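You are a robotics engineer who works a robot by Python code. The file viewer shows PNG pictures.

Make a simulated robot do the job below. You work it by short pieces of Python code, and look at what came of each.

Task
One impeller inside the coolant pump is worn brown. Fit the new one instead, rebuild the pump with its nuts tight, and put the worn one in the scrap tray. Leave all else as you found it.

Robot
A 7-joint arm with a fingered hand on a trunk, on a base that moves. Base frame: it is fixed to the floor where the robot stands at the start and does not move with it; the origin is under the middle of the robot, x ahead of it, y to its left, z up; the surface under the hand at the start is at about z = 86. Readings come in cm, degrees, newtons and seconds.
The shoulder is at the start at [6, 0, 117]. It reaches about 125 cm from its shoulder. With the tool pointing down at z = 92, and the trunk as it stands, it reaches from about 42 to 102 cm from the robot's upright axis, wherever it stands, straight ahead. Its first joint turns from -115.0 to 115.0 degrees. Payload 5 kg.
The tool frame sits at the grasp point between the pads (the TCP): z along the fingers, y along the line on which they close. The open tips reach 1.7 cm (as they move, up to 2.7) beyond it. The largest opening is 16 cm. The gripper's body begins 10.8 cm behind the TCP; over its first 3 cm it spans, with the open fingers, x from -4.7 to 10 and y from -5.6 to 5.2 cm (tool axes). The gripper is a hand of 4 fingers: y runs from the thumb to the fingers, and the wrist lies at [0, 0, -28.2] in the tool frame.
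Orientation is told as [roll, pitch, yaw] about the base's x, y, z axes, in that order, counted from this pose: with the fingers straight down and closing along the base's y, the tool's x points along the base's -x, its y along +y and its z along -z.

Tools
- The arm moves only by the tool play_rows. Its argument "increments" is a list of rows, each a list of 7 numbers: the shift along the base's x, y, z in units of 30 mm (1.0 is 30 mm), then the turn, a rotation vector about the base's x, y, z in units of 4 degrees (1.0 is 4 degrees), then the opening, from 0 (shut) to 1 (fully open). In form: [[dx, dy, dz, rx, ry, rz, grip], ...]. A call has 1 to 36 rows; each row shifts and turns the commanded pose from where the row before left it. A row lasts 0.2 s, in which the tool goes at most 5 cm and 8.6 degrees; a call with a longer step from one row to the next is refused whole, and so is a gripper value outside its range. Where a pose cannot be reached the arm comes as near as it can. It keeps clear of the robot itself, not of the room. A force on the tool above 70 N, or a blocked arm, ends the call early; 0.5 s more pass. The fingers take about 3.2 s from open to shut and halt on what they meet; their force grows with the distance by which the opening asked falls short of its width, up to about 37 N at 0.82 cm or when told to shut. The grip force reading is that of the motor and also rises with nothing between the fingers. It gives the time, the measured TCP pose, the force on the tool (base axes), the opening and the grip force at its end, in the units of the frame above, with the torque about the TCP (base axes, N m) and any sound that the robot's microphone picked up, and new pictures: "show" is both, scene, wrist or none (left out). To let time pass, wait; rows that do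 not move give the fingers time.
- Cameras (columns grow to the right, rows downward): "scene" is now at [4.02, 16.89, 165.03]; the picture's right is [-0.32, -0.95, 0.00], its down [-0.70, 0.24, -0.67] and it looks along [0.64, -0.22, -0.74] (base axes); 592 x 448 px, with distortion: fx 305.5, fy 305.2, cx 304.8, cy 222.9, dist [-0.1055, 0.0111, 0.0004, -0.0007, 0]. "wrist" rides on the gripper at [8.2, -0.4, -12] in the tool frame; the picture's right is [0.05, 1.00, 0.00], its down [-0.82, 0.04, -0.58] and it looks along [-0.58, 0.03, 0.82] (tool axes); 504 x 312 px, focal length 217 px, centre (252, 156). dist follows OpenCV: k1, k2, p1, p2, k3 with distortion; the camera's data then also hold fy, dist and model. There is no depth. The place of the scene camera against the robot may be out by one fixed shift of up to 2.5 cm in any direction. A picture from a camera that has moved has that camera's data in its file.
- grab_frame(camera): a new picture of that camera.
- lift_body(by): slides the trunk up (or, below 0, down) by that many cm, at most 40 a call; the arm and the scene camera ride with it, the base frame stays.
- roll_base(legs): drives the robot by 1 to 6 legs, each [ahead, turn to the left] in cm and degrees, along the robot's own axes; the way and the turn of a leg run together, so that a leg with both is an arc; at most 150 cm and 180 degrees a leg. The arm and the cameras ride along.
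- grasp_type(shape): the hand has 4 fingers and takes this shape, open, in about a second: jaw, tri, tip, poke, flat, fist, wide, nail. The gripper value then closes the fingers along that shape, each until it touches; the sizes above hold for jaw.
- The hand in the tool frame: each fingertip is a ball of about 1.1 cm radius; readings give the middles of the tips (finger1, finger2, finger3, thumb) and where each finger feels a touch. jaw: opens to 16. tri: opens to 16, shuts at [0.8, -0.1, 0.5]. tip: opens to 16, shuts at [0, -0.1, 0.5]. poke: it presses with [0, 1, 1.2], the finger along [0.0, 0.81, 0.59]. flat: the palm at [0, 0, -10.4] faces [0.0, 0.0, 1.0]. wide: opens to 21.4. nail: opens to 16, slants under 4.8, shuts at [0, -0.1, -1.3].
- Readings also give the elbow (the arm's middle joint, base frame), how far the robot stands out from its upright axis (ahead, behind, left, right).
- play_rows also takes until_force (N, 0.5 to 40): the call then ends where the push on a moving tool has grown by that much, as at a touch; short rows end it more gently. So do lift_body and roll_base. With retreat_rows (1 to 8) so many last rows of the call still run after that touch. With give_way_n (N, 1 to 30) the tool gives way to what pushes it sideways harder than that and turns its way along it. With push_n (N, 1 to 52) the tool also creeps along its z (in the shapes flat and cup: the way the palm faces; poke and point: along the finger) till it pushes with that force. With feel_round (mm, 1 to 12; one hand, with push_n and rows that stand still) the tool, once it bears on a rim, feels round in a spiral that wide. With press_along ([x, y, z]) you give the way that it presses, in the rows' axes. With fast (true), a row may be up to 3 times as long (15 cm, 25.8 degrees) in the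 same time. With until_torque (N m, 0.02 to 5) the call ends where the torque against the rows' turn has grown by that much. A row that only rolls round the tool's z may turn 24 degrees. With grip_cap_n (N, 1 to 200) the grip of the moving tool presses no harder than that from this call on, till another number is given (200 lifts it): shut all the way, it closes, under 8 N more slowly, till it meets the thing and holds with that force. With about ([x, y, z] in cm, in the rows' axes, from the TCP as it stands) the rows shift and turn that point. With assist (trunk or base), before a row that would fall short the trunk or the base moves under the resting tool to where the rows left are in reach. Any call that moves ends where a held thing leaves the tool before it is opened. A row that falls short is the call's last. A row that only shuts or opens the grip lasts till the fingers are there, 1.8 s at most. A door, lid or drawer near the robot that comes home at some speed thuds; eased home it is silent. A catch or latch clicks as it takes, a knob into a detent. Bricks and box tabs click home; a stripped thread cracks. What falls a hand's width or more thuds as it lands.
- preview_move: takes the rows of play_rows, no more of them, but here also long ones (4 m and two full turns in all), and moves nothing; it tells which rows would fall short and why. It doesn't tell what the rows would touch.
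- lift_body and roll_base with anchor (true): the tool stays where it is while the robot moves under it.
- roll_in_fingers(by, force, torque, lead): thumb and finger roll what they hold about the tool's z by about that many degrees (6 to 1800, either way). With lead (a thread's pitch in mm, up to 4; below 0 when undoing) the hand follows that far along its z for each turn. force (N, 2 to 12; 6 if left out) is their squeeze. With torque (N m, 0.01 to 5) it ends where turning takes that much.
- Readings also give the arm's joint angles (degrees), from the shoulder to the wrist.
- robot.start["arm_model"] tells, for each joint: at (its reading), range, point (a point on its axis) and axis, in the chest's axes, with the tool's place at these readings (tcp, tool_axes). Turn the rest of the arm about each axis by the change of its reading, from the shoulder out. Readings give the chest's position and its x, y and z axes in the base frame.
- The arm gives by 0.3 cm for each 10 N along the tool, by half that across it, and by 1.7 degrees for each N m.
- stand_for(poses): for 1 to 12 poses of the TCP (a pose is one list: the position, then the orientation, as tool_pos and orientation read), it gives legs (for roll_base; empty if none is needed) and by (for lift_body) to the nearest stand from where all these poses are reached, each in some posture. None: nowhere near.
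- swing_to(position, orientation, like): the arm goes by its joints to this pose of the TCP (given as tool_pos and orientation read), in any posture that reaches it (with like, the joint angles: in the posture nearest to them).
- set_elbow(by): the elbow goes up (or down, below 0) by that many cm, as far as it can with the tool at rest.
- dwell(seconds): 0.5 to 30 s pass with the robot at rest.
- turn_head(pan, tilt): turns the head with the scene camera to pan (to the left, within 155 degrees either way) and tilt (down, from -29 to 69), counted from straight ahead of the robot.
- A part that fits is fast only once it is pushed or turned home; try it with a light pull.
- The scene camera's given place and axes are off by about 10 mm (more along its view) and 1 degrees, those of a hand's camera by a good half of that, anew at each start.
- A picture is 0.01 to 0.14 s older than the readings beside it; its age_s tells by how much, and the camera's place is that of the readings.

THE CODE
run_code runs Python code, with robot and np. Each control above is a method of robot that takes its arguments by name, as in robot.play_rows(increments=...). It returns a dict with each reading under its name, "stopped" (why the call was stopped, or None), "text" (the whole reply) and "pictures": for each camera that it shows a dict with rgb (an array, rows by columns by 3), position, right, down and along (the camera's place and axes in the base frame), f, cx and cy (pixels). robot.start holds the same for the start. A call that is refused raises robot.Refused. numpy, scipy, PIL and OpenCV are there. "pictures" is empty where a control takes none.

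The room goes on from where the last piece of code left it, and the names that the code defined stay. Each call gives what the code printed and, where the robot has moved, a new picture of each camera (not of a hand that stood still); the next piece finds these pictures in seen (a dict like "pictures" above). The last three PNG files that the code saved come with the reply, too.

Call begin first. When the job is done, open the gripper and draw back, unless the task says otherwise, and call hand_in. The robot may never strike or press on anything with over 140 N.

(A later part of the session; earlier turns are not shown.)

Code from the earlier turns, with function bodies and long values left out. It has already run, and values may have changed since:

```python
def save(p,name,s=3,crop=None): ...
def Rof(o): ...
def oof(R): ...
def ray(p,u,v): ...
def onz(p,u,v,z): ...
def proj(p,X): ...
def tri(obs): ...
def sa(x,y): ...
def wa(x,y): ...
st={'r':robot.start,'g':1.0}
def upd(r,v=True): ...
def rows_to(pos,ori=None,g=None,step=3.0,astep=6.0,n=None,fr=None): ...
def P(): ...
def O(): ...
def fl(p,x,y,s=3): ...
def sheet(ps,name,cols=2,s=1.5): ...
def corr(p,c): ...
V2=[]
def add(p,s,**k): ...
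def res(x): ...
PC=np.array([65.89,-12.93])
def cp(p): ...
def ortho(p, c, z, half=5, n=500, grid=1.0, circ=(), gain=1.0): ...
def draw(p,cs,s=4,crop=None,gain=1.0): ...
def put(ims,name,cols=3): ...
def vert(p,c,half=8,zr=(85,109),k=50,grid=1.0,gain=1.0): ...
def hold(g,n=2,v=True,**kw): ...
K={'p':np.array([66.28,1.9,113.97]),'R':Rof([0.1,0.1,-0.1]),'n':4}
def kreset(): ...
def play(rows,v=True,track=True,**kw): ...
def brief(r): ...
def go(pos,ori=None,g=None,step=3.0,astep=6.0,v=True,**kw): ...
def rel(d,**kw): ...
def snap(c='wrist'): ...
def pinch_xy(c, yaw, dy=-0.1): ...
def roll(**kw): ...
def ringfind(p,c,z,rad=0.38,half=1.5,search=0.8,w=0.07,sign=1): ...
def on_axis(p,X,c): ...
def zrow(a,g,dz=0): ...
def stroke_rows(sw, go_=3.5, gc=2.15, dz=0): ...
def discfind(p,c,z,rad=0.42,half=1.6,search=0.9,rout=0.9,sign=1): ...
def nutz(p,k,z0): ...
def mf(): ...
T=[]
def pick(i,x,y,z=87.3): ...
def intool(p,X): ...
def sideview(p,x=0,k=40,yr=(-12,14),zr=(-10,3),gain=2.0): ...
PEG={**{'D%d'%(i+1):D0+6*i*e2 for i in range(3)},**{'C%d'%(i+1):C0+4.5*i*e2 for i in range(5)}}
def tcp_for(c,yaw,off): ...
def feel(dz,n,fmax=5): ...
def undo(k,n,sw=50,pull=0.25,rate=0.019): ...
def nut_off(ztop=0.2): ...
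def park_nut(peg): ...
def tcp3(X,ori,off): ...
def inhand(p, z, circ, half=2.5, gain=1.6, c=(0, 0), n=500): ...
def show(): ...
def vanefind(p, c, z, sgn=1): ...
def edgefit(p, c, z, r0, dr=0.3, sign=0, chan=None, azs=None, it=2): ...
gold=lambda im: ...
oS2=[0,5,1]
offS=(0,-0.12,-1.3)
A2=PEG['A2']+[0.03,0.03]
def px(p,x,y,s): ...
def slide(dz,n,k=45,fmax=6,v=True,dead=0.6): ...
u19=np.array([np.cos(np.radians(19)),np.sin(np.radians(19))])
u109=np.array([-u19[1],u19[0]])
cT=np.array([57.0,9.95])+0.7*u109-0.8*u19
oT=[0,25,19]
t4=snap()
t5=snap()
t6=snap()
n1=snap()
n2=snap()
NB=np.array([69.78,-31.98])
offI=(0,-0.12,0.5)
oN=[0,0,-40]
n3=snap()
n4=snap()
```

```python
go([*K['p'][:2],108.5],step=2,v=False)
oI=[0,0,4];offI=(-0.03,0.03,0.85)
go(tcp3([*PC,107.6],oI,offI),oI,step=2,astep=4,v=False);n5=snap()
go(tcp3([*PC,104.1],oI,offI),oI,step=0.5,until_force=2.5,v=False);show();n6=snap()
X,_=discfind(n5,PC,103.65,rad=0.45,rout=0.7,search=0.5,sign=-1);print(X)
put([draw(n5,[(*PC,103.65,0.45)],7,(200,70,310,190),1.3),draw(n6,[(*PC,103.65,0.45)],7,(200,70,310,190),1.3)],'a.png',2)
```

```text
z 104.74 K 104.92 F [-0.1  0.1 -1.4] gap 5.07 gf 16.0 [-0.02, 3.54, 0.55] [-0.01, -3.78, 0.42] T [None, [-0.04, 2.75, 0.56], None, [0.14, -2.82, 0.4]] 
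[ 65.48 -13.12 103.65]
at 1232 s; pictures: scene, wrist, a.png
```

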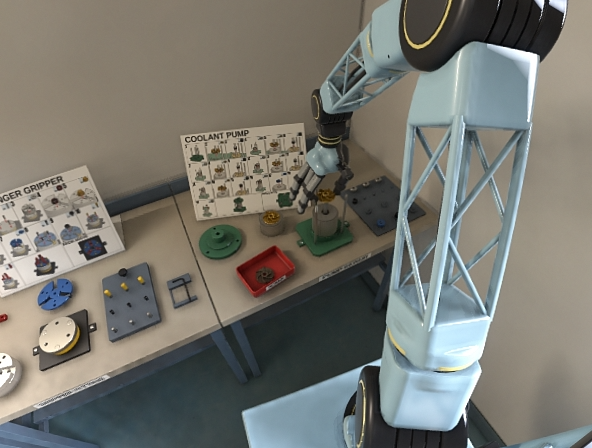

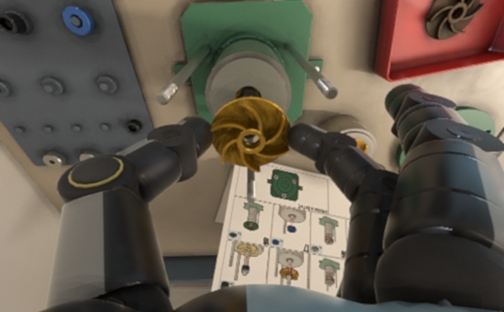

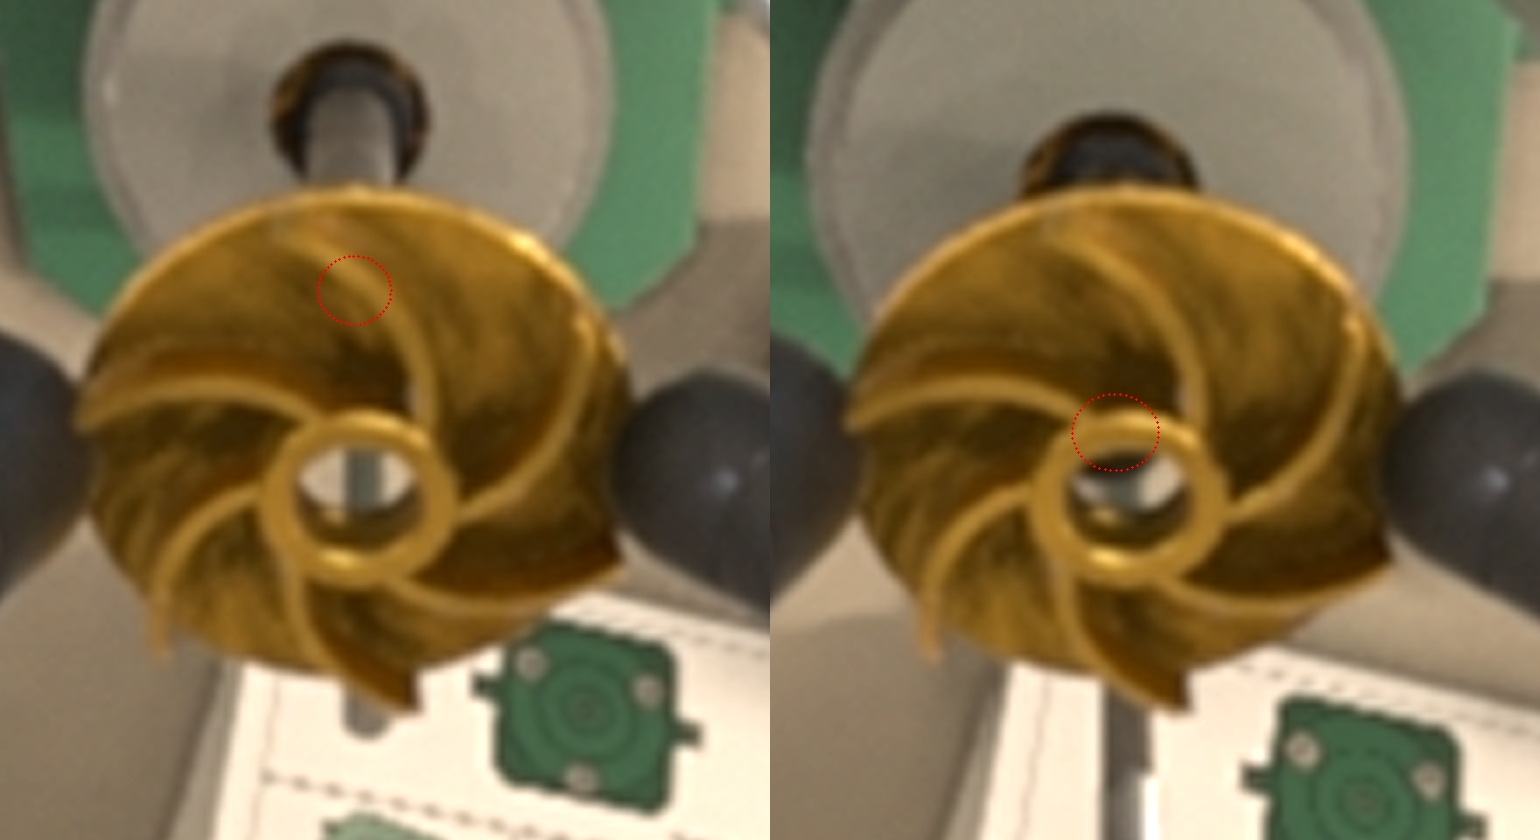

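```python
rel([0.0,-0.1,0],track=False,v=False)
ok=slide(-0.15,8,fmax=3)
n7=snap()
put([draw(n7,[(*PC,103.65,0.45)],7,(200,70,310,190),1.3)],'a.png',1)
```

```text
[ 65.81 -13.05 104.77] 104.78 [ 0.08 -0.13 -0.46] 5.07 15.9 [None, [0.05, 2.75, 0.66], None, [0.1, -2.85, 0.45]] 
[ 65.81 -13.05 104.62] 104.5 [-0.52 -0.44  0.41] 5.07 15.7 [None, [-0.01, 2.79, 0.57], None, [0.19, -2.81, 0.4]] 
[ 65.81 -13.05 104.47] 104.4 [-0.77 -0.74 -0.81] 5.07 15.8 [None, [-0.01, 2.79, 0.61], None, [0.08, -2.73, 0.51]] 
[ 65.79 -13.06 104.31] 104.37 [-0.81 -0.24 -0.78] 5.07 16.1 [None, [-0.05, 2.74, 0.61], None, [0.17, -2.83, 0.29]] 
[ 65.78 -13.06 104.16] 104.04 [-0.24  0.08 -0.69] 5.07 16.0 [None, [0.03, 2.8, 0.58], None, [0.13, -2.81, 0.44]] 
[ 65.78 -13.06 104.01] 103.96 [-0.34 -0.29 -1.21] 5.07 16.1 [None, [0.01, 2.7, 0.63], None, [0.12, -2.83, 0.43]] 
[ 65.78 -13.06 103.86] 103.84 [-2.42  0.05 -0.51] 5.07 15.6 [None, [-0.03, 2.82, 0.61], None, [0.09, -2.81, 0.42]] 
[ 65.72 -13.06 103.71] 103.82 [-0.61  1.12 -0.54] 5.06 16.3 [None, [-0.05, 2.76, 0.57], None, [0.13, -2.89, 0.38]]
at 1240 s; pictures: scene, wrist, a.png
```

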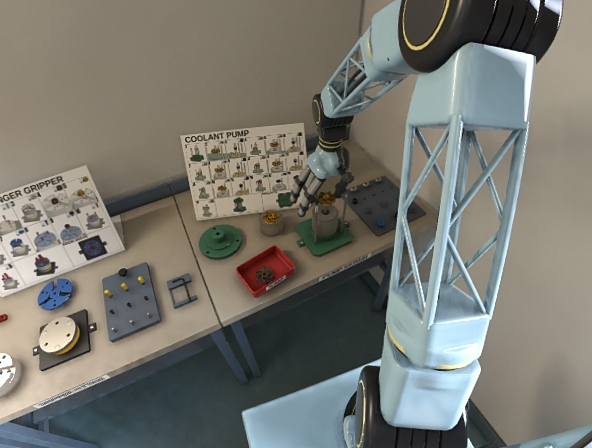

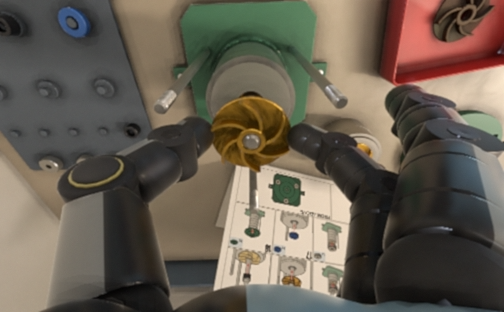

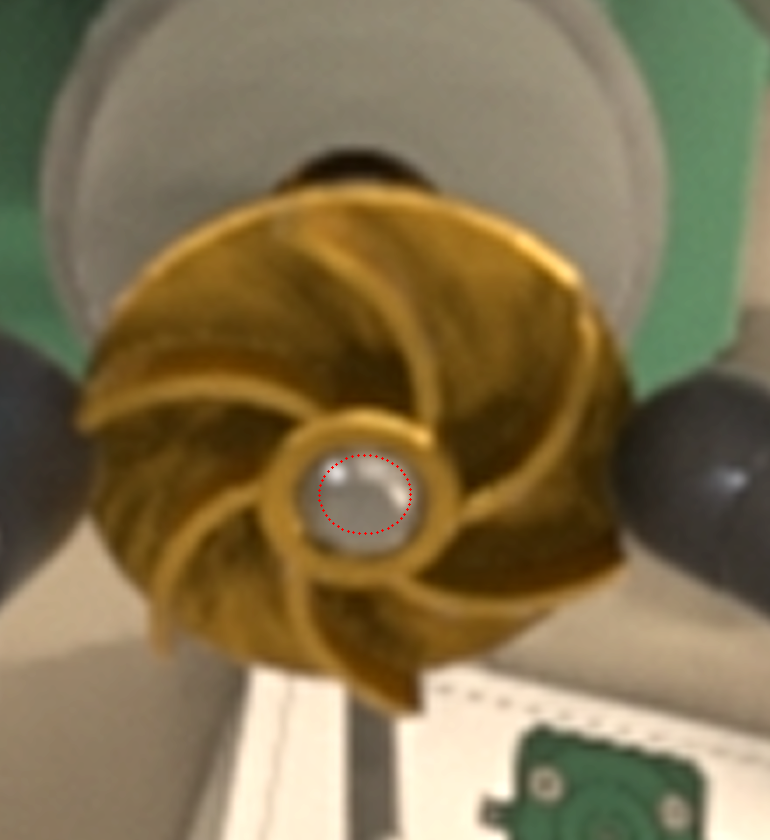

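```python
ok=slide(-0.45,10,fmax=3)
if ok: ok=slide(-0.12,5,fmax=1.5)
n8=snap()
put([draw(n8,[],5,(160,60,340,210),1.3)],'a.png',1)
```

```text
[ 65.71 -13.04 103.26] 103.1 [-0.51  0.54 -0.95] 5.06 16.7 [None, [-0.04, 2.84, 0.62], None, [0.08, -2.83, 0.42]] 
[ 65.71 -13.04 102.81] 102.7 [ 0.31 -0.13 -1.26] 5.06 16.3 [None, [-0.07, 2.79, 0.59], None, [0.04, -2.76, 0.38]] 
[ 65.71 -13.04 102.36] 102.43 [ 0.01  0.01 -0.79] 5.06 15.9 [None, [0.05, 2.77, 0.61], None, [0.03, -2.77, 0.54]] 
[ 65.71 -13.04 101.91] 101.89 [ 0.13 -0.14 -0.87] 5.06 15.5 [None, [0.0, 2.89, 0.6], None, [0.05, -2.74, 0.34]] 
[ 65.71 -13.04 101.46] 101.45 [-0.13 -0.05 -0.79] 5.06 16.3 [None, [-0.02, 2.72, 0.61], None, [0.02, -2.79, 0.37]] 
[ 65.71 -13.04 101.01] 100.92 [-0.36  0.06 -0.74] 5.06 16.1 [None, [-0.05, 2.81, 0.59], None, [-0.04, -2.79, 0.42]] 
[ 65.71 -13.04 100.56] 100.59 [ 0.72 -0.08 -0.98] 5.06 16.1 [None, [0.08, 2.88, 0.61], None, [-0.03, -2.79, 0.42]] 
[ 65.72 -13.04 100.11] 99.95 [-0.19  0.12 -0.69] 5.08 15.8 [None, [0.0, 2.72, 0.63], None, [-0.02, -2.83, 0.4]] 
[ 65.72 -13.04  99.66] 99.68 [-0.27  0.06 -0.58] 5.08 16.0 [None, [0.01, 2.84, 0.62], None, [0.05, -2.81, 0.36]] 
[ 65.72 -13.04  99.21] 99.17 [-0.39  0.14 -0.51] 5.08 16.4 [None, [0.05, 2.85, 0.67], None, [0.02, -2.81, 0.42]] 
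[ 65.72 -13.04  99.09] 98.96 [-0.21 -0.13 -0.76] 5.08 16.5 [None, [-0.03, 2.77, 0.58], None, [0.04, -2.81, 0.3]] 
[ 65.72 -13.04  98.97] 98.87 [-0.34  0.32 -0.77] 5.08 16.3 [None, [-0.01, 2.76, 0.61], None, [0.06, -2.72, 0.44]] 
[ 65.72 -13.04  98.85] 98.88 [-0.45 -0.05 -0.56] 5.08 15.8 [None, [-0.01, 2.81, 0.59], None, [0.01, -2.85, 0.48]] 
[ 65.72 -13.04  98.73] 98.84 [-0.81 -0.17  2.14] 5.08 15.5 [None, [-0.03, 2.89, 0.69], None, [0.02, -2.82, 0.43]] 
stop None
at 1253 s; pictures: scene, wrist, a.png
```

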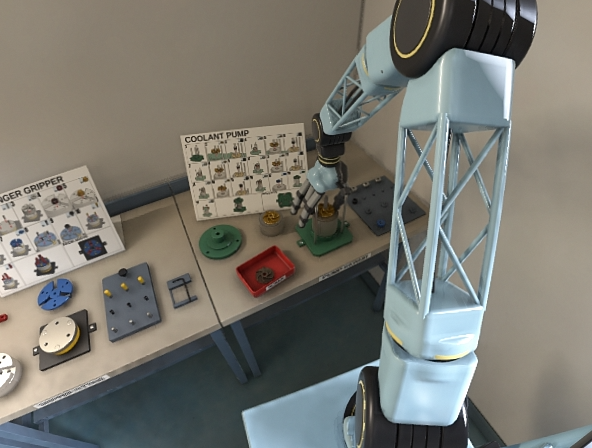

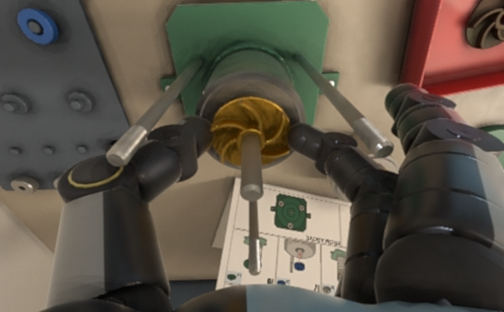

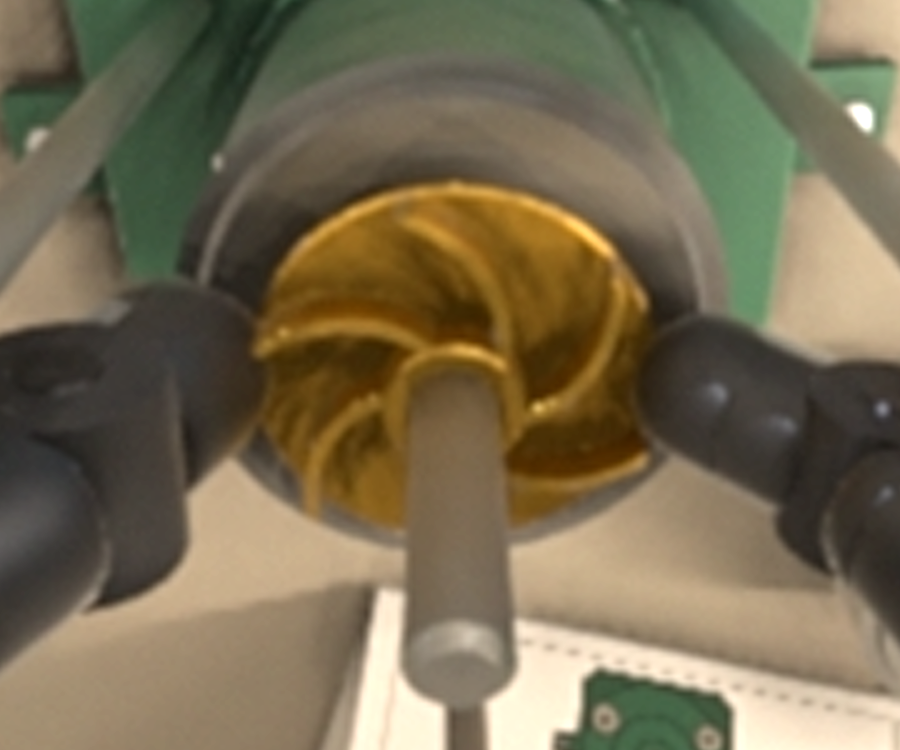

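```python
rel([0,0,0.1],track=False,v=False)
hold(6.5/16,3)
n9=snap()
go([*PC,110],4,step=1.5,v=False)
upd(robot.grasp_type(shape='nail'),False);st['g']=1
hold(3.0/16,2,v=False)
go(tcp3([*PC,107],oS2,offS),oS2,v=False)
go(tcp3([*PC,100.3],oS2,offS),oS2,step=0.6,until_force=3,v=False);show()
go(tcp3([*PC,98.9],oS2,offS),oS2,step=0.1,until_force=2.5,v=False);show()
n10=snap()
rel([0,0,12],step=1.5,v=False)
put([draw(n9,[],5,(160,60,340,210),1.3),draw(n10,[],5,(160,60,340,210),1.3)],'a.png',2)
```

```text
pos [65.76, -12.94, 98.89] K [ 65.72 -13.04  98.83] ori [0.1, 0.1, 4.2] F [-0.4, 0.8, -0.4] M [-0.01, 0.01, 0.01] gap 6.47 gf 0.0 stop None t 1255.2
    {'mean force': [0.15, 0.14, -0.29]}
  z 98.98 K 99.0 F [-0.6  1.3  0. ] gap 3.16 gf 0.1 [-0.03, 2.5, -1.2] [-0.04, -2.79, -1.27] T None 
  z 98.06 K 98.06 F [-0.3 -1.4  1.8] gap 2.99 gf 0.0 [-0.03, 2.5, -1.2] [0.03, -2.85, -1.45] T [None, [-0.53, 1.89, -0.03], None, [-0.73, -1.91, -0.18]]
at 1271 s; pictures: scene, wrist, a.png
```

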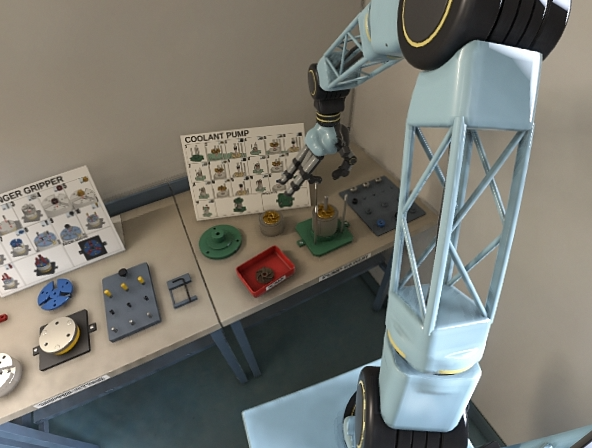

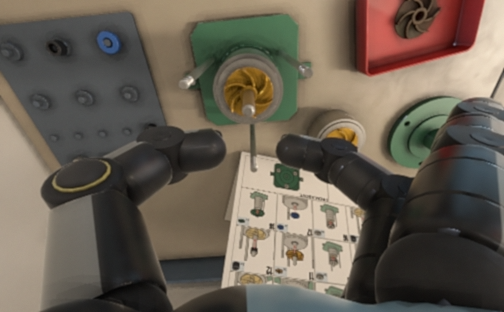

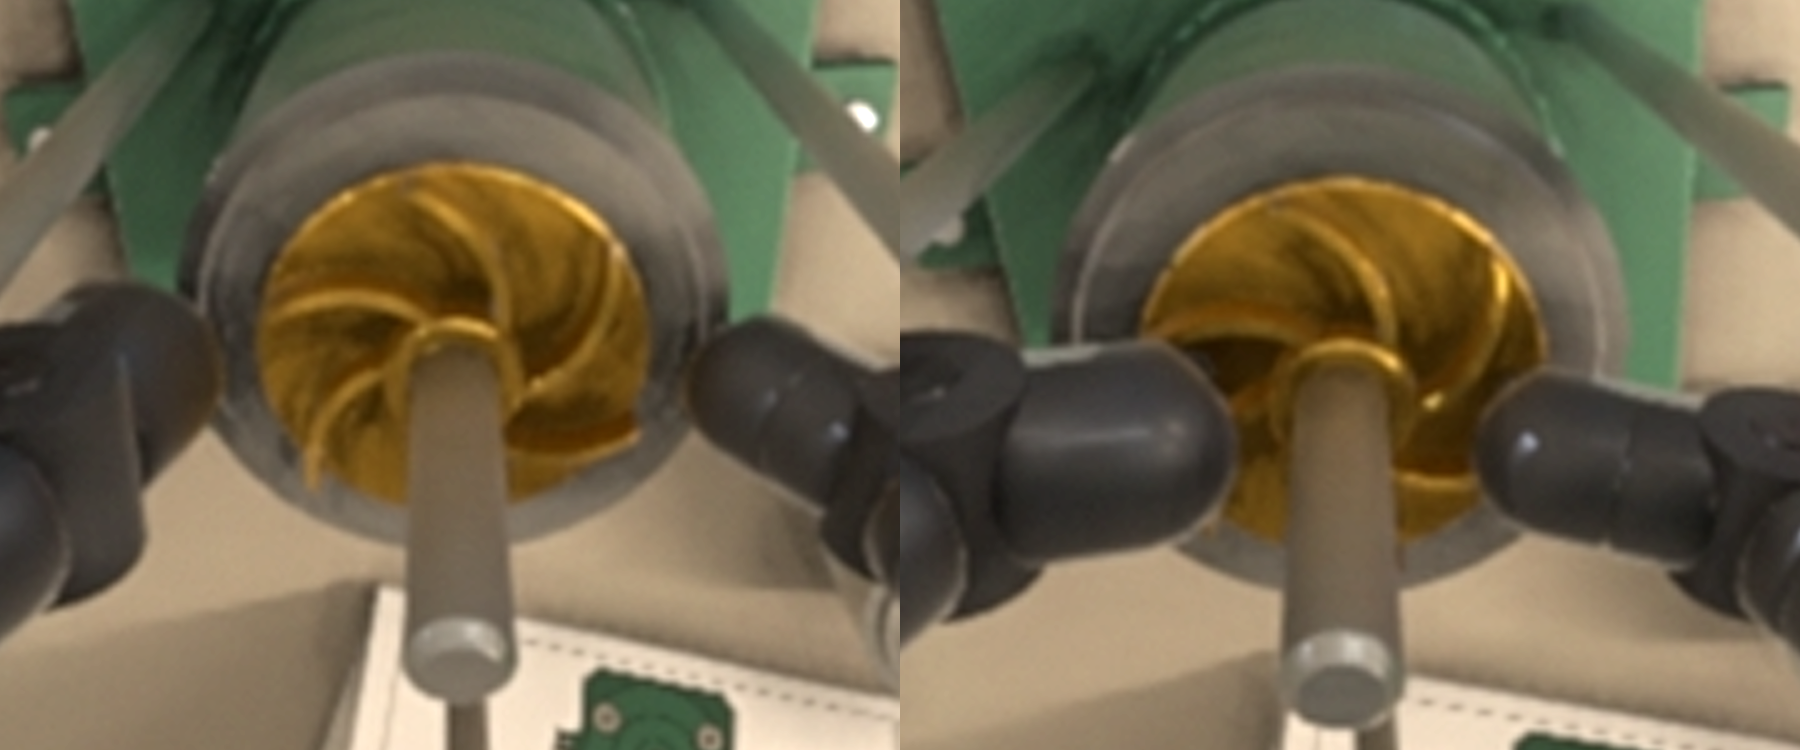

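```python
go([63,-32,109],[0,5,35],v=False)
oA=[0,5,58]
go(tcp3([*A2,100],oA,offS),oA,step=2.5,astep=5,v=False)
go(tcp3([*A2,91.5],oA,offS),oA,step=1.5,v=False);b6=snap()
put([ortho(b6,A2,88.6,2.5,circ=[0.95,0.62],gain=2.2)],'b.png',1)
go(tcp3([*A2,88.45],oA,offS),oA,step=0.3,until_force=2.5,v=False);show()
b7=snap()
put([draw(b7,[],6,(170,80,330,200),1.8)],'a.png',1)
```

```text
z 87.1 K 87.15 F [0.2 0.3 0.4] gap 3.02 gf 0.1 [0.0, 2.56, -1.08] [0.03, -2.85, -1.45] T None
at 1278 s; pictures: scene, wrist, b.png, a.png
```

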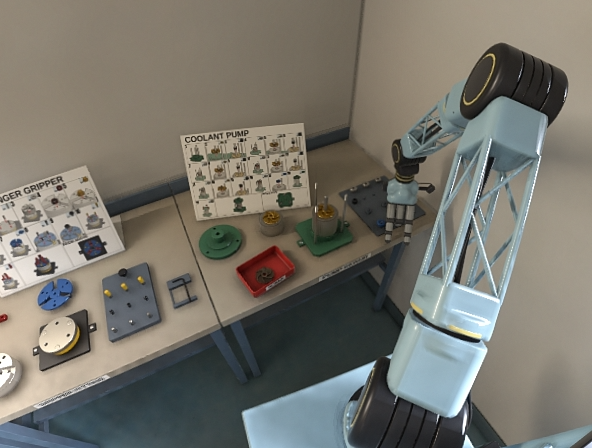

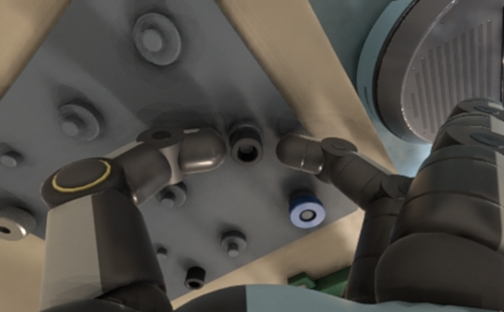

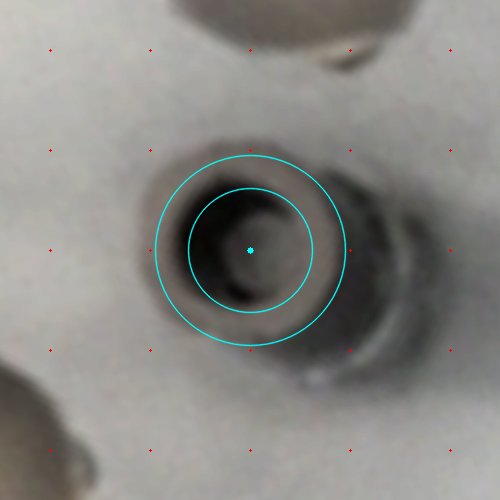

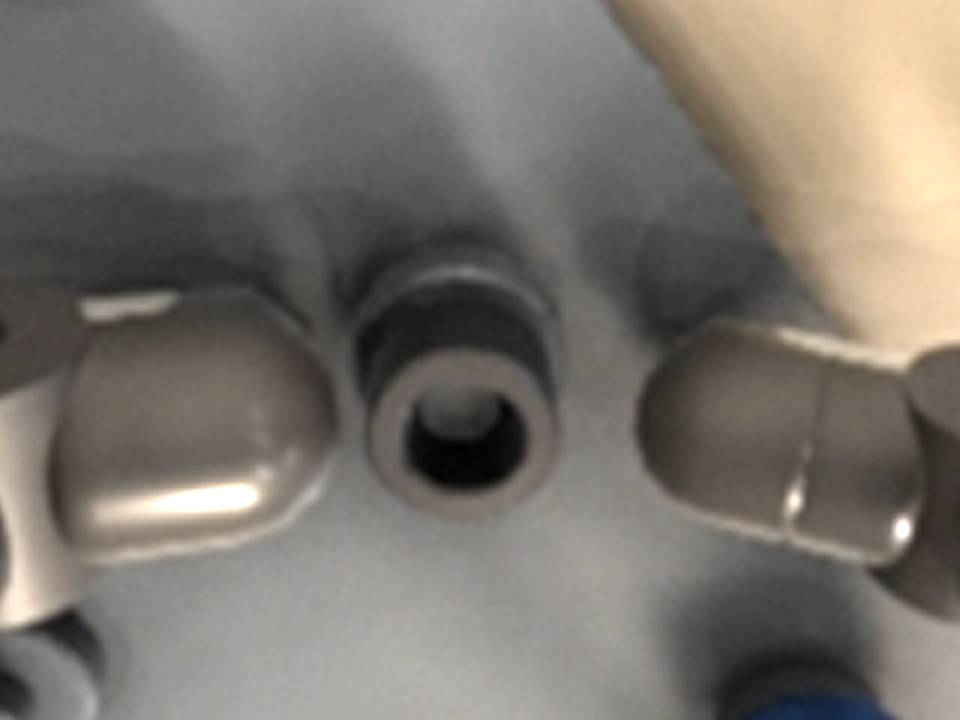

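```python
print(P(),O(),K,st['g'])
```

```text
[ 63.26 -40.46  87.1 ] [ 0.   4.9 58. ] {'p': array([ 63.3 , -40.5 ,  87.15]), 'R': array([[-0.53, -0.85, -0.05],
       [-0.84,  0.53, -0.07],
       [ 0.09, -0.  , -1.  ]]), 'n': 6} 0.1875
at 1278 s; pictures: none, as the robot has not moved
```

```python
print(PEG,A2,offS)
p=snap()
put([inhand(p,-1.1,[0.6,1.0],half=3),ortho(p,A2,88.0,3,circ=[1.0],gain=1.6)],'a.png',2)
```

```text
{'D1': array([ 81.88, -31.7 ]), 'D2': array([ 82.76, -37.63]), 'D3': array([ 83.64, -43.57]), 'C1': array([ 76.02, -29.56]), 'C2': array([ 76.68, -34.02]), 'C3': array([ 77.34, -38.47]), 'C4': array([ 78.  , -42.92]), 'C5': array([ 78.66, -47.37]), 'A1': array([ 62.34, -33.08]), 'B1': array([ 69.76, -31.98]), 'A2': array([ 63.44, -40.5 ]), 'B2': array([ 70.86, -39.4 ]), 'A3': array([ 64.55, -47.92]), 'B3': array([ 71.96, -46.82])} [ 63.47 -40.47] (0, -0.12, -1.3)
at 1278 s; pictures: a.png
```

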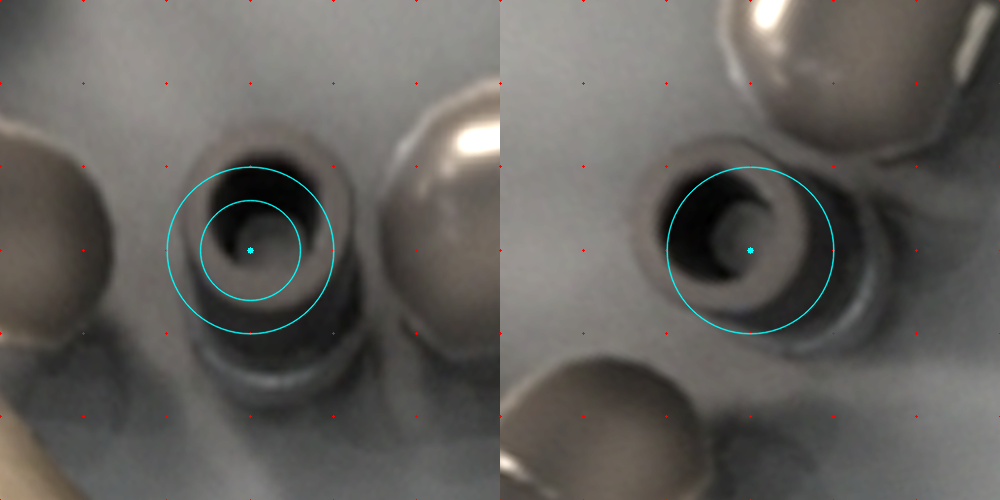

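```python
ydir=K['R'][:,1]
rel(-0.1*ydir,v=False)
hold(0.9/16,3,grip_cap_n=9);show()
r=rel([0,0,0.6],step=0.3);show()
r=rel([0,0,3.0],step=0.8);show()
p=snap()
put([inhand(p,-1.45,[0.6,1.0],half=3),inhand(p,-0.15,[0.6,1.0],half=3)],'a.png',2)
```

```text
pos [63.22, -40.48, 87.05] K [ 63.36 -40.55  87.1 ] ori [0.2, 4.9, 58.1] F [0.4, 0.4, 1.4] M [0.15, 0.13, -0.01] gap 1.51 gf 8.8 stop None t 1280.7
    {'mean force': [0.68, -0.25, 0.32], 'touch': [None, [0.01, 0.82, -0.52], [-3.07, 10.75, 0.85], [0.09, -1.36, -0.48]]}
  z 87.05 K 87.1 F [ 0.68 -0.25  0.32] gap 1.51 gf 8.8 [0.04, 1.68, -1.13] [0.04, -2.29, -1.49] T [None, [0.01, 0.82, -0.52], [-3.07, 10.75, 0.85], [0.09, -1.36, -0.48]] 
pos [63.33, -40.61, 87.52] K [ 63.36 -40.56  87.67] ori [0.0, 4.9, 58.0] F [-0.1, -0.4, 0.8] M [0.02, -0.02, -0.03] gap 1.42 gf 8.6 stop None t 1281.7
    {'touch': [None, [-0.02, 0.83, -1.27], None, [-0.05, -1.11, -1.4]]}
  z 87.52 K 87.67 F [-0.1 -0.4  0.8] gap 1.42 gf 8.6 [0.04, 1.64, -1.24] [0.09, -2.17, -1.37] T [None, [-0.02, 0.83, -1.27], None, [-0.05, -1.11, -1.4]] 
pos [63.21, -40.59, 90.65] K [ 63.33 -40.56  90.67] ori [-0.1, 4.9, 58.0] F [-1.3, -0.4, 0.6] M [0.0, -0.02, 0.01] gap 1.36 gf 9.4 stop None t 1282.9
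    {'touch': [None, [0.06, 0.82, -1.2], None, [-0.05, -1.11, -1.41]]}
  z 90.65 K 90.67 F [-1.3 -0.4  0.6] gap 1.36 gf 9.4 [0.04, 1.64, -1.24] [-0.07, -2.05, -1.38] T [None, [0.06, 0.82, -1.2], None, [-0.05, -1.11, -1.41]]
at 1283 s; pictures: scene, wrist, a.png
```

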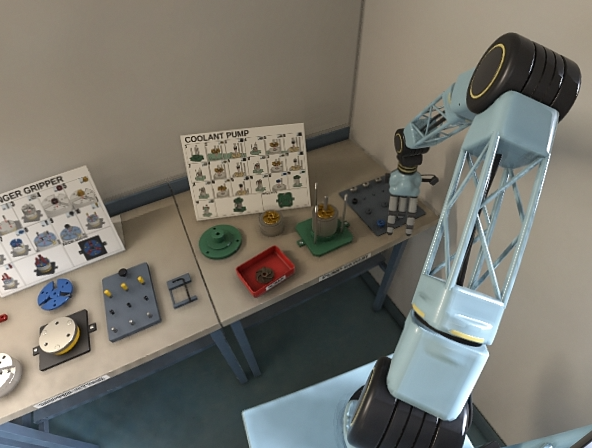

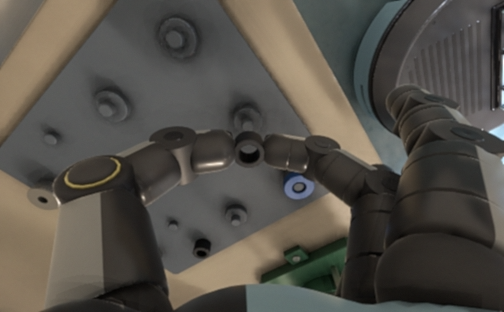

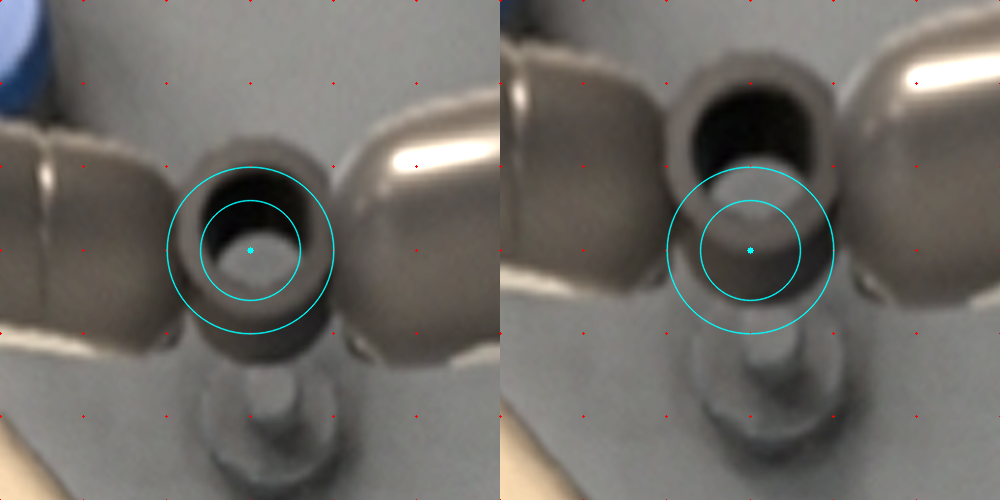

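```python
rel([0,0,18],step=2.5,v=False)
oS2=[0,5,1]
offb=(-0.28,-0.13,-0.3)
go(tcp3([*PC,108.5],oS2,offb),oS2,step=2.0,astep=4,v=False)
go(tcp3([*PC,104.6],oS2,offb),oS2,step=1.0,until_force=5);hold(st['g'],3,v=False);show()
p=snap()
print(intool(p,np.r_[PC,103.65]))
put([inhand(p,-1.6,[0.67,0.95],half=2.5,c=(-0.15,-0.1)),inhand(p,-0.3,[0.67,0.95],half=2.5,c=offb[:2]),ortho(p,PC,103.65,2.5,circ=[0.6],gain=1.5)],'a.png',3)
```

```text
pos [65.57, -12.84, 104.29] K [ 65.58 -12.81 104.32] ori [0.1, 5.2, 1.1] F [0.8, 0.3, 0.4] M [0.01, -0.02, -0.01] gap 1.35 gf 9.1 stop None t 1290.5
    {'touch': [None, [-0.09, 0.81, -1.21], None, [-0.04, -1.03, -1.42]]}
  z 104.26 K 104.32 F [ 0.05  0.28 -0.34] gap 1.35 gf 9.3 [0.04, 1.64, -1.24] [-0.07, -2.05, -1.38] T [None, [0.01, 0.78, -1.21], None, [-0.07, -1.08, -1.4]] 
[-0.38 -0.07  0.6 ]
at 1291 s; pictures: scene, wrist, a.png
```

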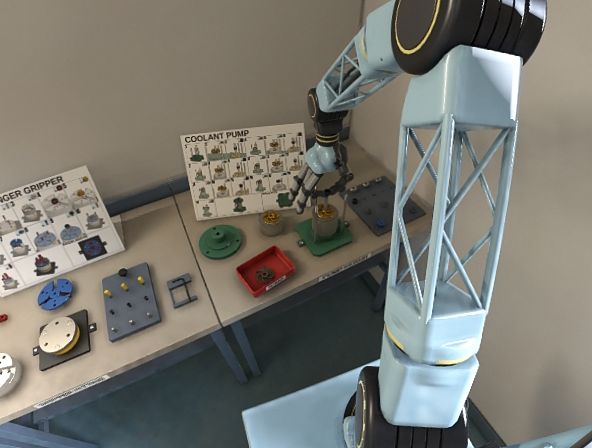

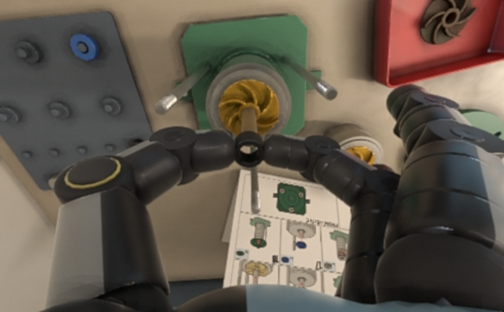

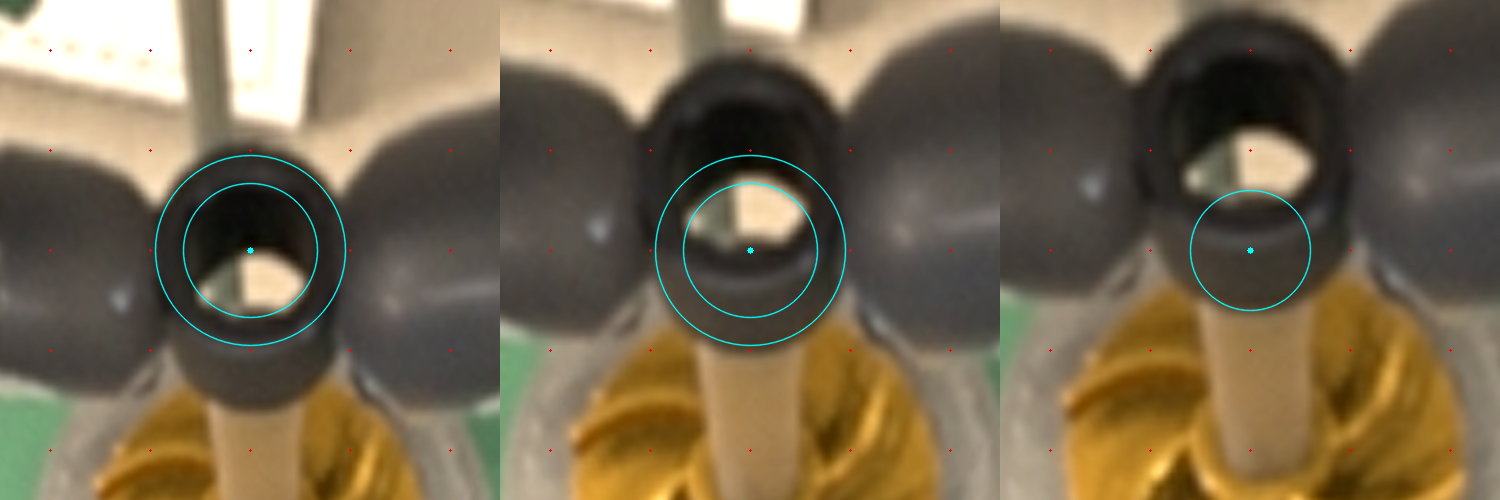

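```python
go(tcp3([*PC,103.95],oS2,offb),oS2,step=0.4,until_force=4);hold(st['g'],3,v=False);show()
p=snap()
print(intool(p,np.r_[PC,103.65]))
put([inhand(p,-0.3,[0.67,0.95],half=2,c=offb[:2]),ortho(p,PC,103.65,2,circ=[0.6],gain=1.5)],'a.png',2)
```

```text
pos [65.62, -12.78, 103.64] K [ 65.59 -12.8  103.67] ori [0.2, 5.2, 1.1] F [0.3, -0.8, -0.5] M [0.04, 0.01, 0.02] gap 1.35 gf 8.8 stop None t 1292.0
    {'touch': [None, [-0.01, 0.82, -1.18], None, [-0.02, -1.04, -1.37]]}
  z 103.65 K 103.67 F [-0.28 -0.12 -0.44] gap 1.36 gf 9.3 [0.04, 1.64, -1.24] [-0.07, -2.05, -1.38] T [None, [0.03, 0.8, -1.22], None, [-0.05, -1.09, -1.39]] 
[-0.24 -0.13 -0.03]
at 1293 s; pictures: scene, wrist, a.png
```

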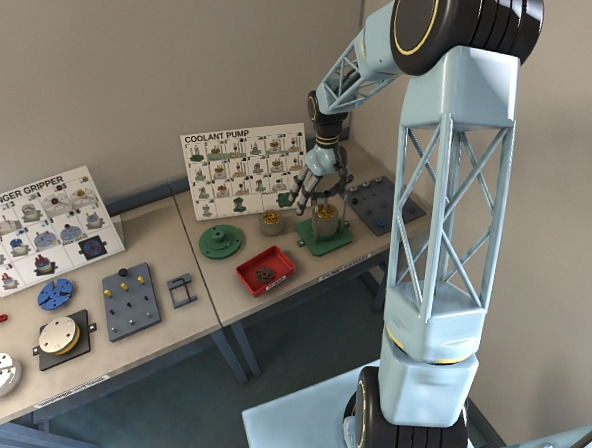

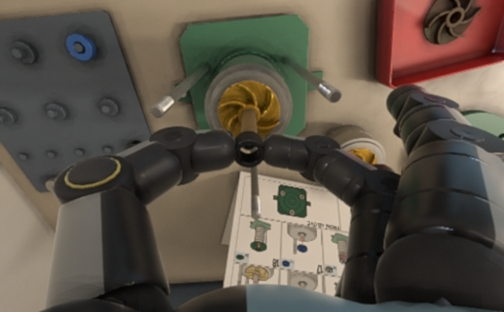

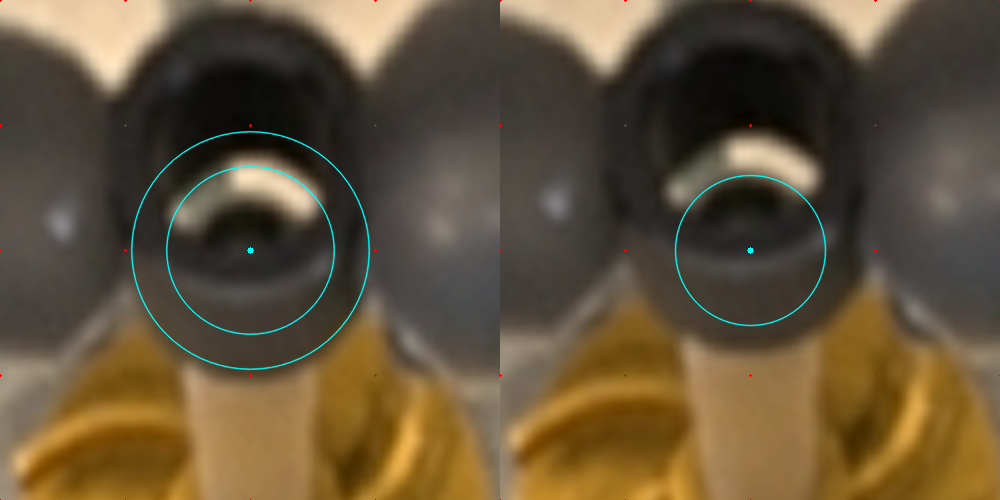

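```python
ok=slide(-0.15,6,fmax=4)
if ok: ok=slide(-0.45,9,fmax=4)
p=snap()
put([inhand(p,-1.6,[0.67,0.95],half=3,c=(-0.2,-0.1)),vert(p,PC,5,(95,105))],'a.png',2)
```

```text
[ 65.59 -12.8  103.52] 103.42 [ 0.04  0.04 -0.21] 1.36 8.9 [None, [0.03, 0.8, -1.21], None, [-0.09, -1.13, -1.36]] 
[ 65.59 -12.8  103.37] 103.36 [-0.09  0.4  -0.12] 1.36 8.9 [None, [-0.04, 0.82, -1.16], None, [-0.04, -1.09, -1.5]] 
[ 65.59 -12.8  103.22] 103.25 [0.2  0.01 0.16] 1.36 9.2 [None, [0.06, 0.8, -1.15], None, [0.01, -1.21, -1.37]] 
[ 65.59 -12.8  103.07] 103.0 [ 0.75 -0.69  0.68] 1.37 9.0 [None, [0.04, 0.82, -1.18], None, [-0.03, -1.17, -1.41]] 
[ 65.61 -12.82 102.92] 102.95 [ 1.59 -0.91  0.  ] 1.37 8.7 [None, [-0.02, 0.77, -1.22], None, [-0.02, -1.07, -1.42]] 
[ 65.64 -12.84 102.77] 102.68 [ 1.18 -0.41 -0.02] 1.37 9.2 [None, [-0.05, 0.72, -1.18], None, [0.04, -1.04, -1.39]] 
[ 65.67 -12.84 102.32] 102.32 [ 1.19 -0.36  0.05] 1.37 8.5 [None, [-0.01, 0.85, -1.21], None, [0.04, -1.06, -1.38]] 
[ 65.69 -12.84 101.87] 101.9 [ 0.81 -0.2  -0.06] 1.36 8.9 [None, [0.02, 0.83, -1.21], None, [0.05, -1.1, -1.45]] 
[ 65.71 -12.84 101.42] 101.46 [ 1.07 -0.23 -0.62] 1.37 8.7 [None, [0.05, 0.88, -1.19], None, [0.02, -1.04, -1.38]] 
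[ 65.74 -12.84 100.97] 100.89 [ 0.89 -0.59 -0.35] 1.37 8.9 [None, [0.01, 0.8, -1.24], None, [0.01, -1.15, -1.39]] 
[ 65.76 -12.84 100.52] 100.41 [ 0.33 -0.1  -0.4 ] 1.37 8.9 [None, [0.02, 0.82, -1.22], None, [0.01, -1.06, -1.39]] 
[ 65.76 -12.84 100.07] 100.0 [ 0.17  1.03 -0.58] 1.37 8.7 [None, [0.09, 0.82, -1.14], None, [-0.03, -1.13, -1.42]] 
[ 65.76 -12.81  99.62] 99.53 [ 0.79  0.28 -0.55] 1.37 8.7 [None, [0.02, 0.81, -1.23], None, [-0.01, -1.06, -1.31]] 
[ 65.77 -12.81  99.17] 99.08 [-0.22 -0.01 -0.7 ] 1.37 9.1 [None, [0.0, 0.79, -1.16], None, [0.0, -1.03, -1.5]] 
[ 65.77 -12.81  98.72] 98.59 [-0.21  0.04 -0.26] 1.37 9.3 [None, [0.03, 0.76, -1.22], None, [-0.01, -1.09, -1.34]]
at 1306 s; pictures: scene, wrist, a.png
```

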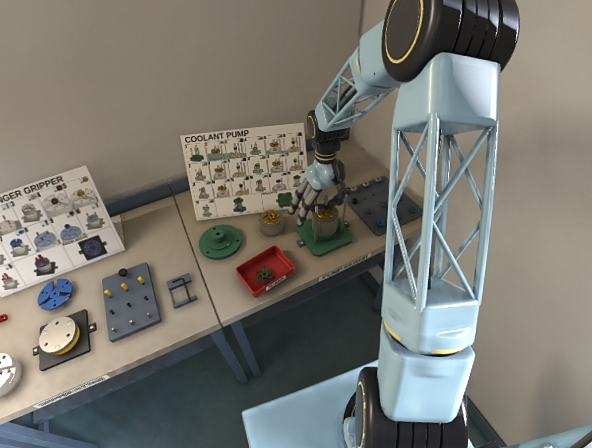

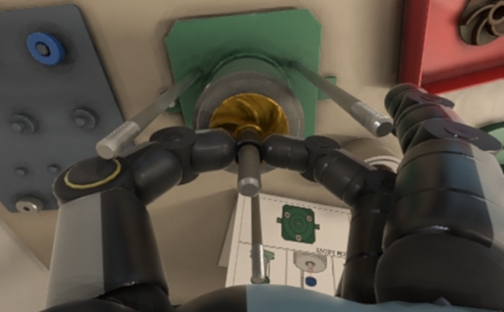

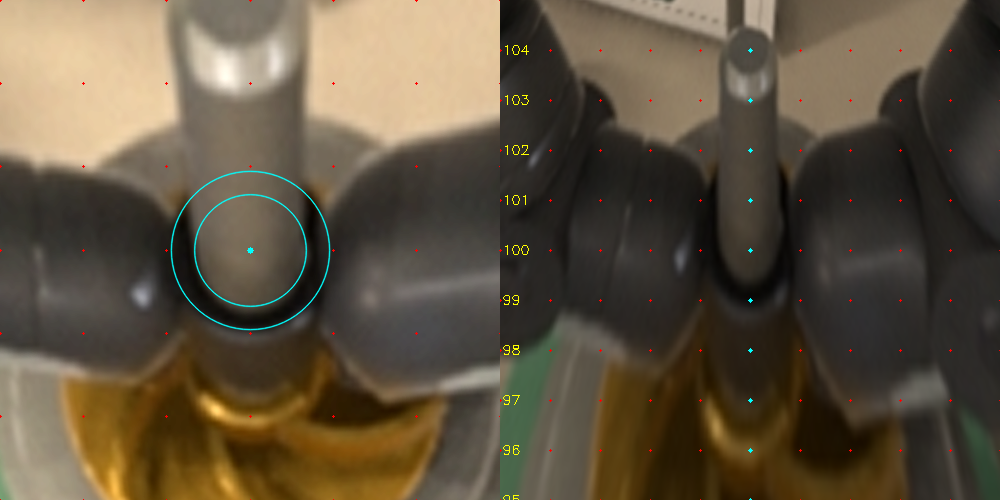

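```python
feel(-0.15,7,fmax=3)
p=snap()
put([inhand(p,-1.6,[0.67,0.95],half=3,c=(-0.2,-0.1)),vert(p,PC,5,(95,105))],'a.png',2)
```

```text
98.57 [65.76, -12.74, 98.58] [-0.15 -0.17  0.08] gap 1.37 9.0 [None, [-0.01, 0.81, -1.12], None, [0.01, -1.04, -1.41]] 
98.42 [65.88, -12.81, 98.21] [-0.39  0.39 -0.32] gap 1.37 9.2 [None, [0.04, 0.82, -1.11], None, [-0.02, -1.18, -1.34]] 
98.27 [65.77, -12.78, 98.16] [-0.78  0.16 -0.45] gap 1.37 9.0 [None, [0.08, 0.83, -1.22], None, [-0.1, -1.06, -1.35]] 
98.12 [65.74, -12.82, 98.08] [-2.23  0.56  0.15] gap 1.37 8.7 [None, [-0.01, 0.8, -1.18], None, [0.05, -1.05, -1.41]] 
97.97 [65.74, -12.82, 98.03] [-1.04  0.53  1.34] gap 1.37 8.5 [None, [0.01, 0.8, -1.13], None, [-0.09, -1.11, -1.18]] 
97.82 [65.74, -12.82, 97.99] [-0.95  0.28  4.58] gap 1.37 9.0 [None, [-0.1, 0.81, -1.0], None, [-0.19, -1.1, -1.23]]
at 1312 s; pictures: scene, wrist, a.png
```

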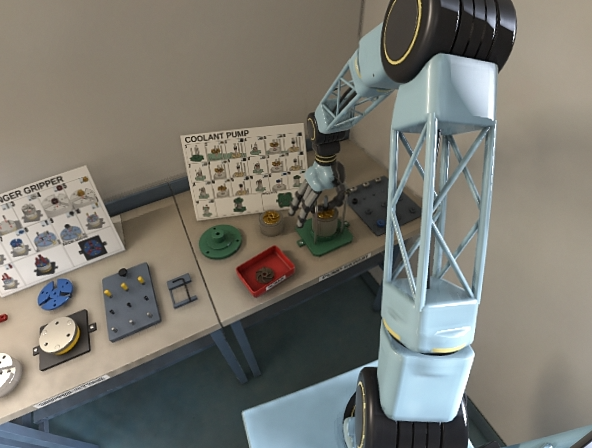

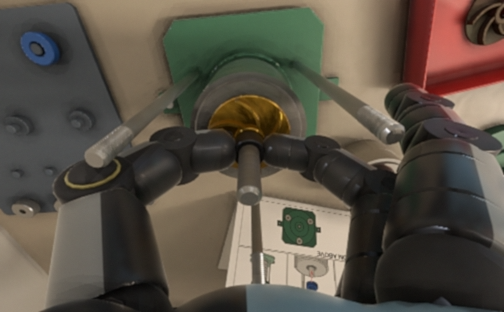

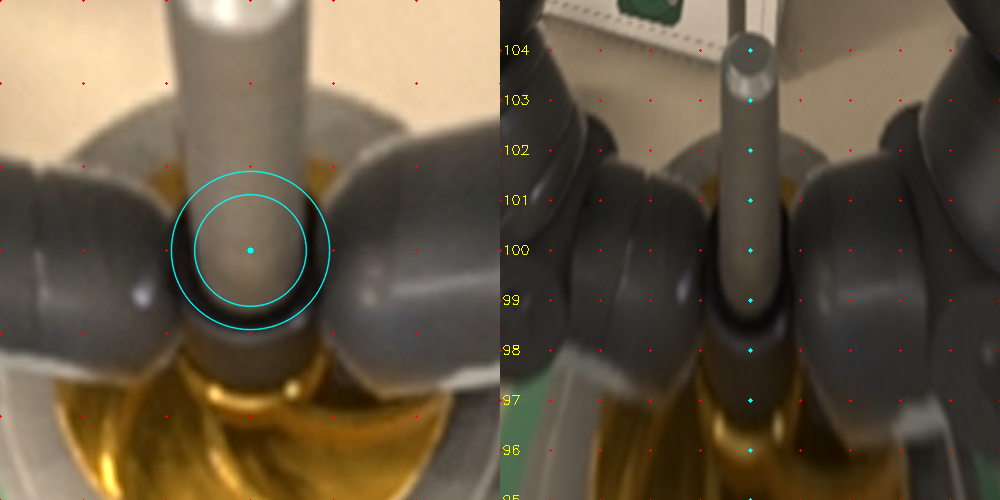

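```python
rel([0,0,0.25],v=False)
hold(3.0/16,3);show()
rel([0,0,3],step=0.8,until_force=5)
p=snap()
a=vert(p,PC,5,(95,105),gain=1.3)
rel([0,0,8],step=2)
p2=snap()
put([a,vert(p2,PC,5,(95,105),gain=1.3),ortho(p2,PC,99.45,3,circ=[0.95],gain=1.4)],'a.png',3)
```

```text
pos [65.74, -12.82, 98.0] K [ 65.77 -12.81  98.06] ori [0.1, 5.2, 1.1] F [-0.5, 0.5, -0.3] M [0.01, 0.02, 0.03] gap 2.9 gf 0.1 stop None t 1314.5
    {'mean force': [-0.13, -0.02, 0.92]}
  z 98.0 K 98.06 F [-0.13 -0.02  0.92] gap 2.9 gf 0.1 [-0.02, 2.29, -1.26] [-0.01, -2.59, -1.49] T None 
pos [65.87, -12.69, 101.17] K [ 65.78 -12.79 101.08] ori [0.1, 5.2, 1.1] F [0.3, 0.3, 0.8] M [0.02, -0.02, 0.01] gap 2.98 gf 0.0 stop None t 1316.1
pos [65.78, -12.79, 108.99] K [ 65.78 -12.79 109.07] ori [0.2, 5.1, 1.0] F [0.1, -0.2, -0.1] M [0.01, 0.0, 0.02] gap 2.98 gf 0.1 stop None t 1317.4
at 1317 s; pictures: scene, wrist, a.png
```

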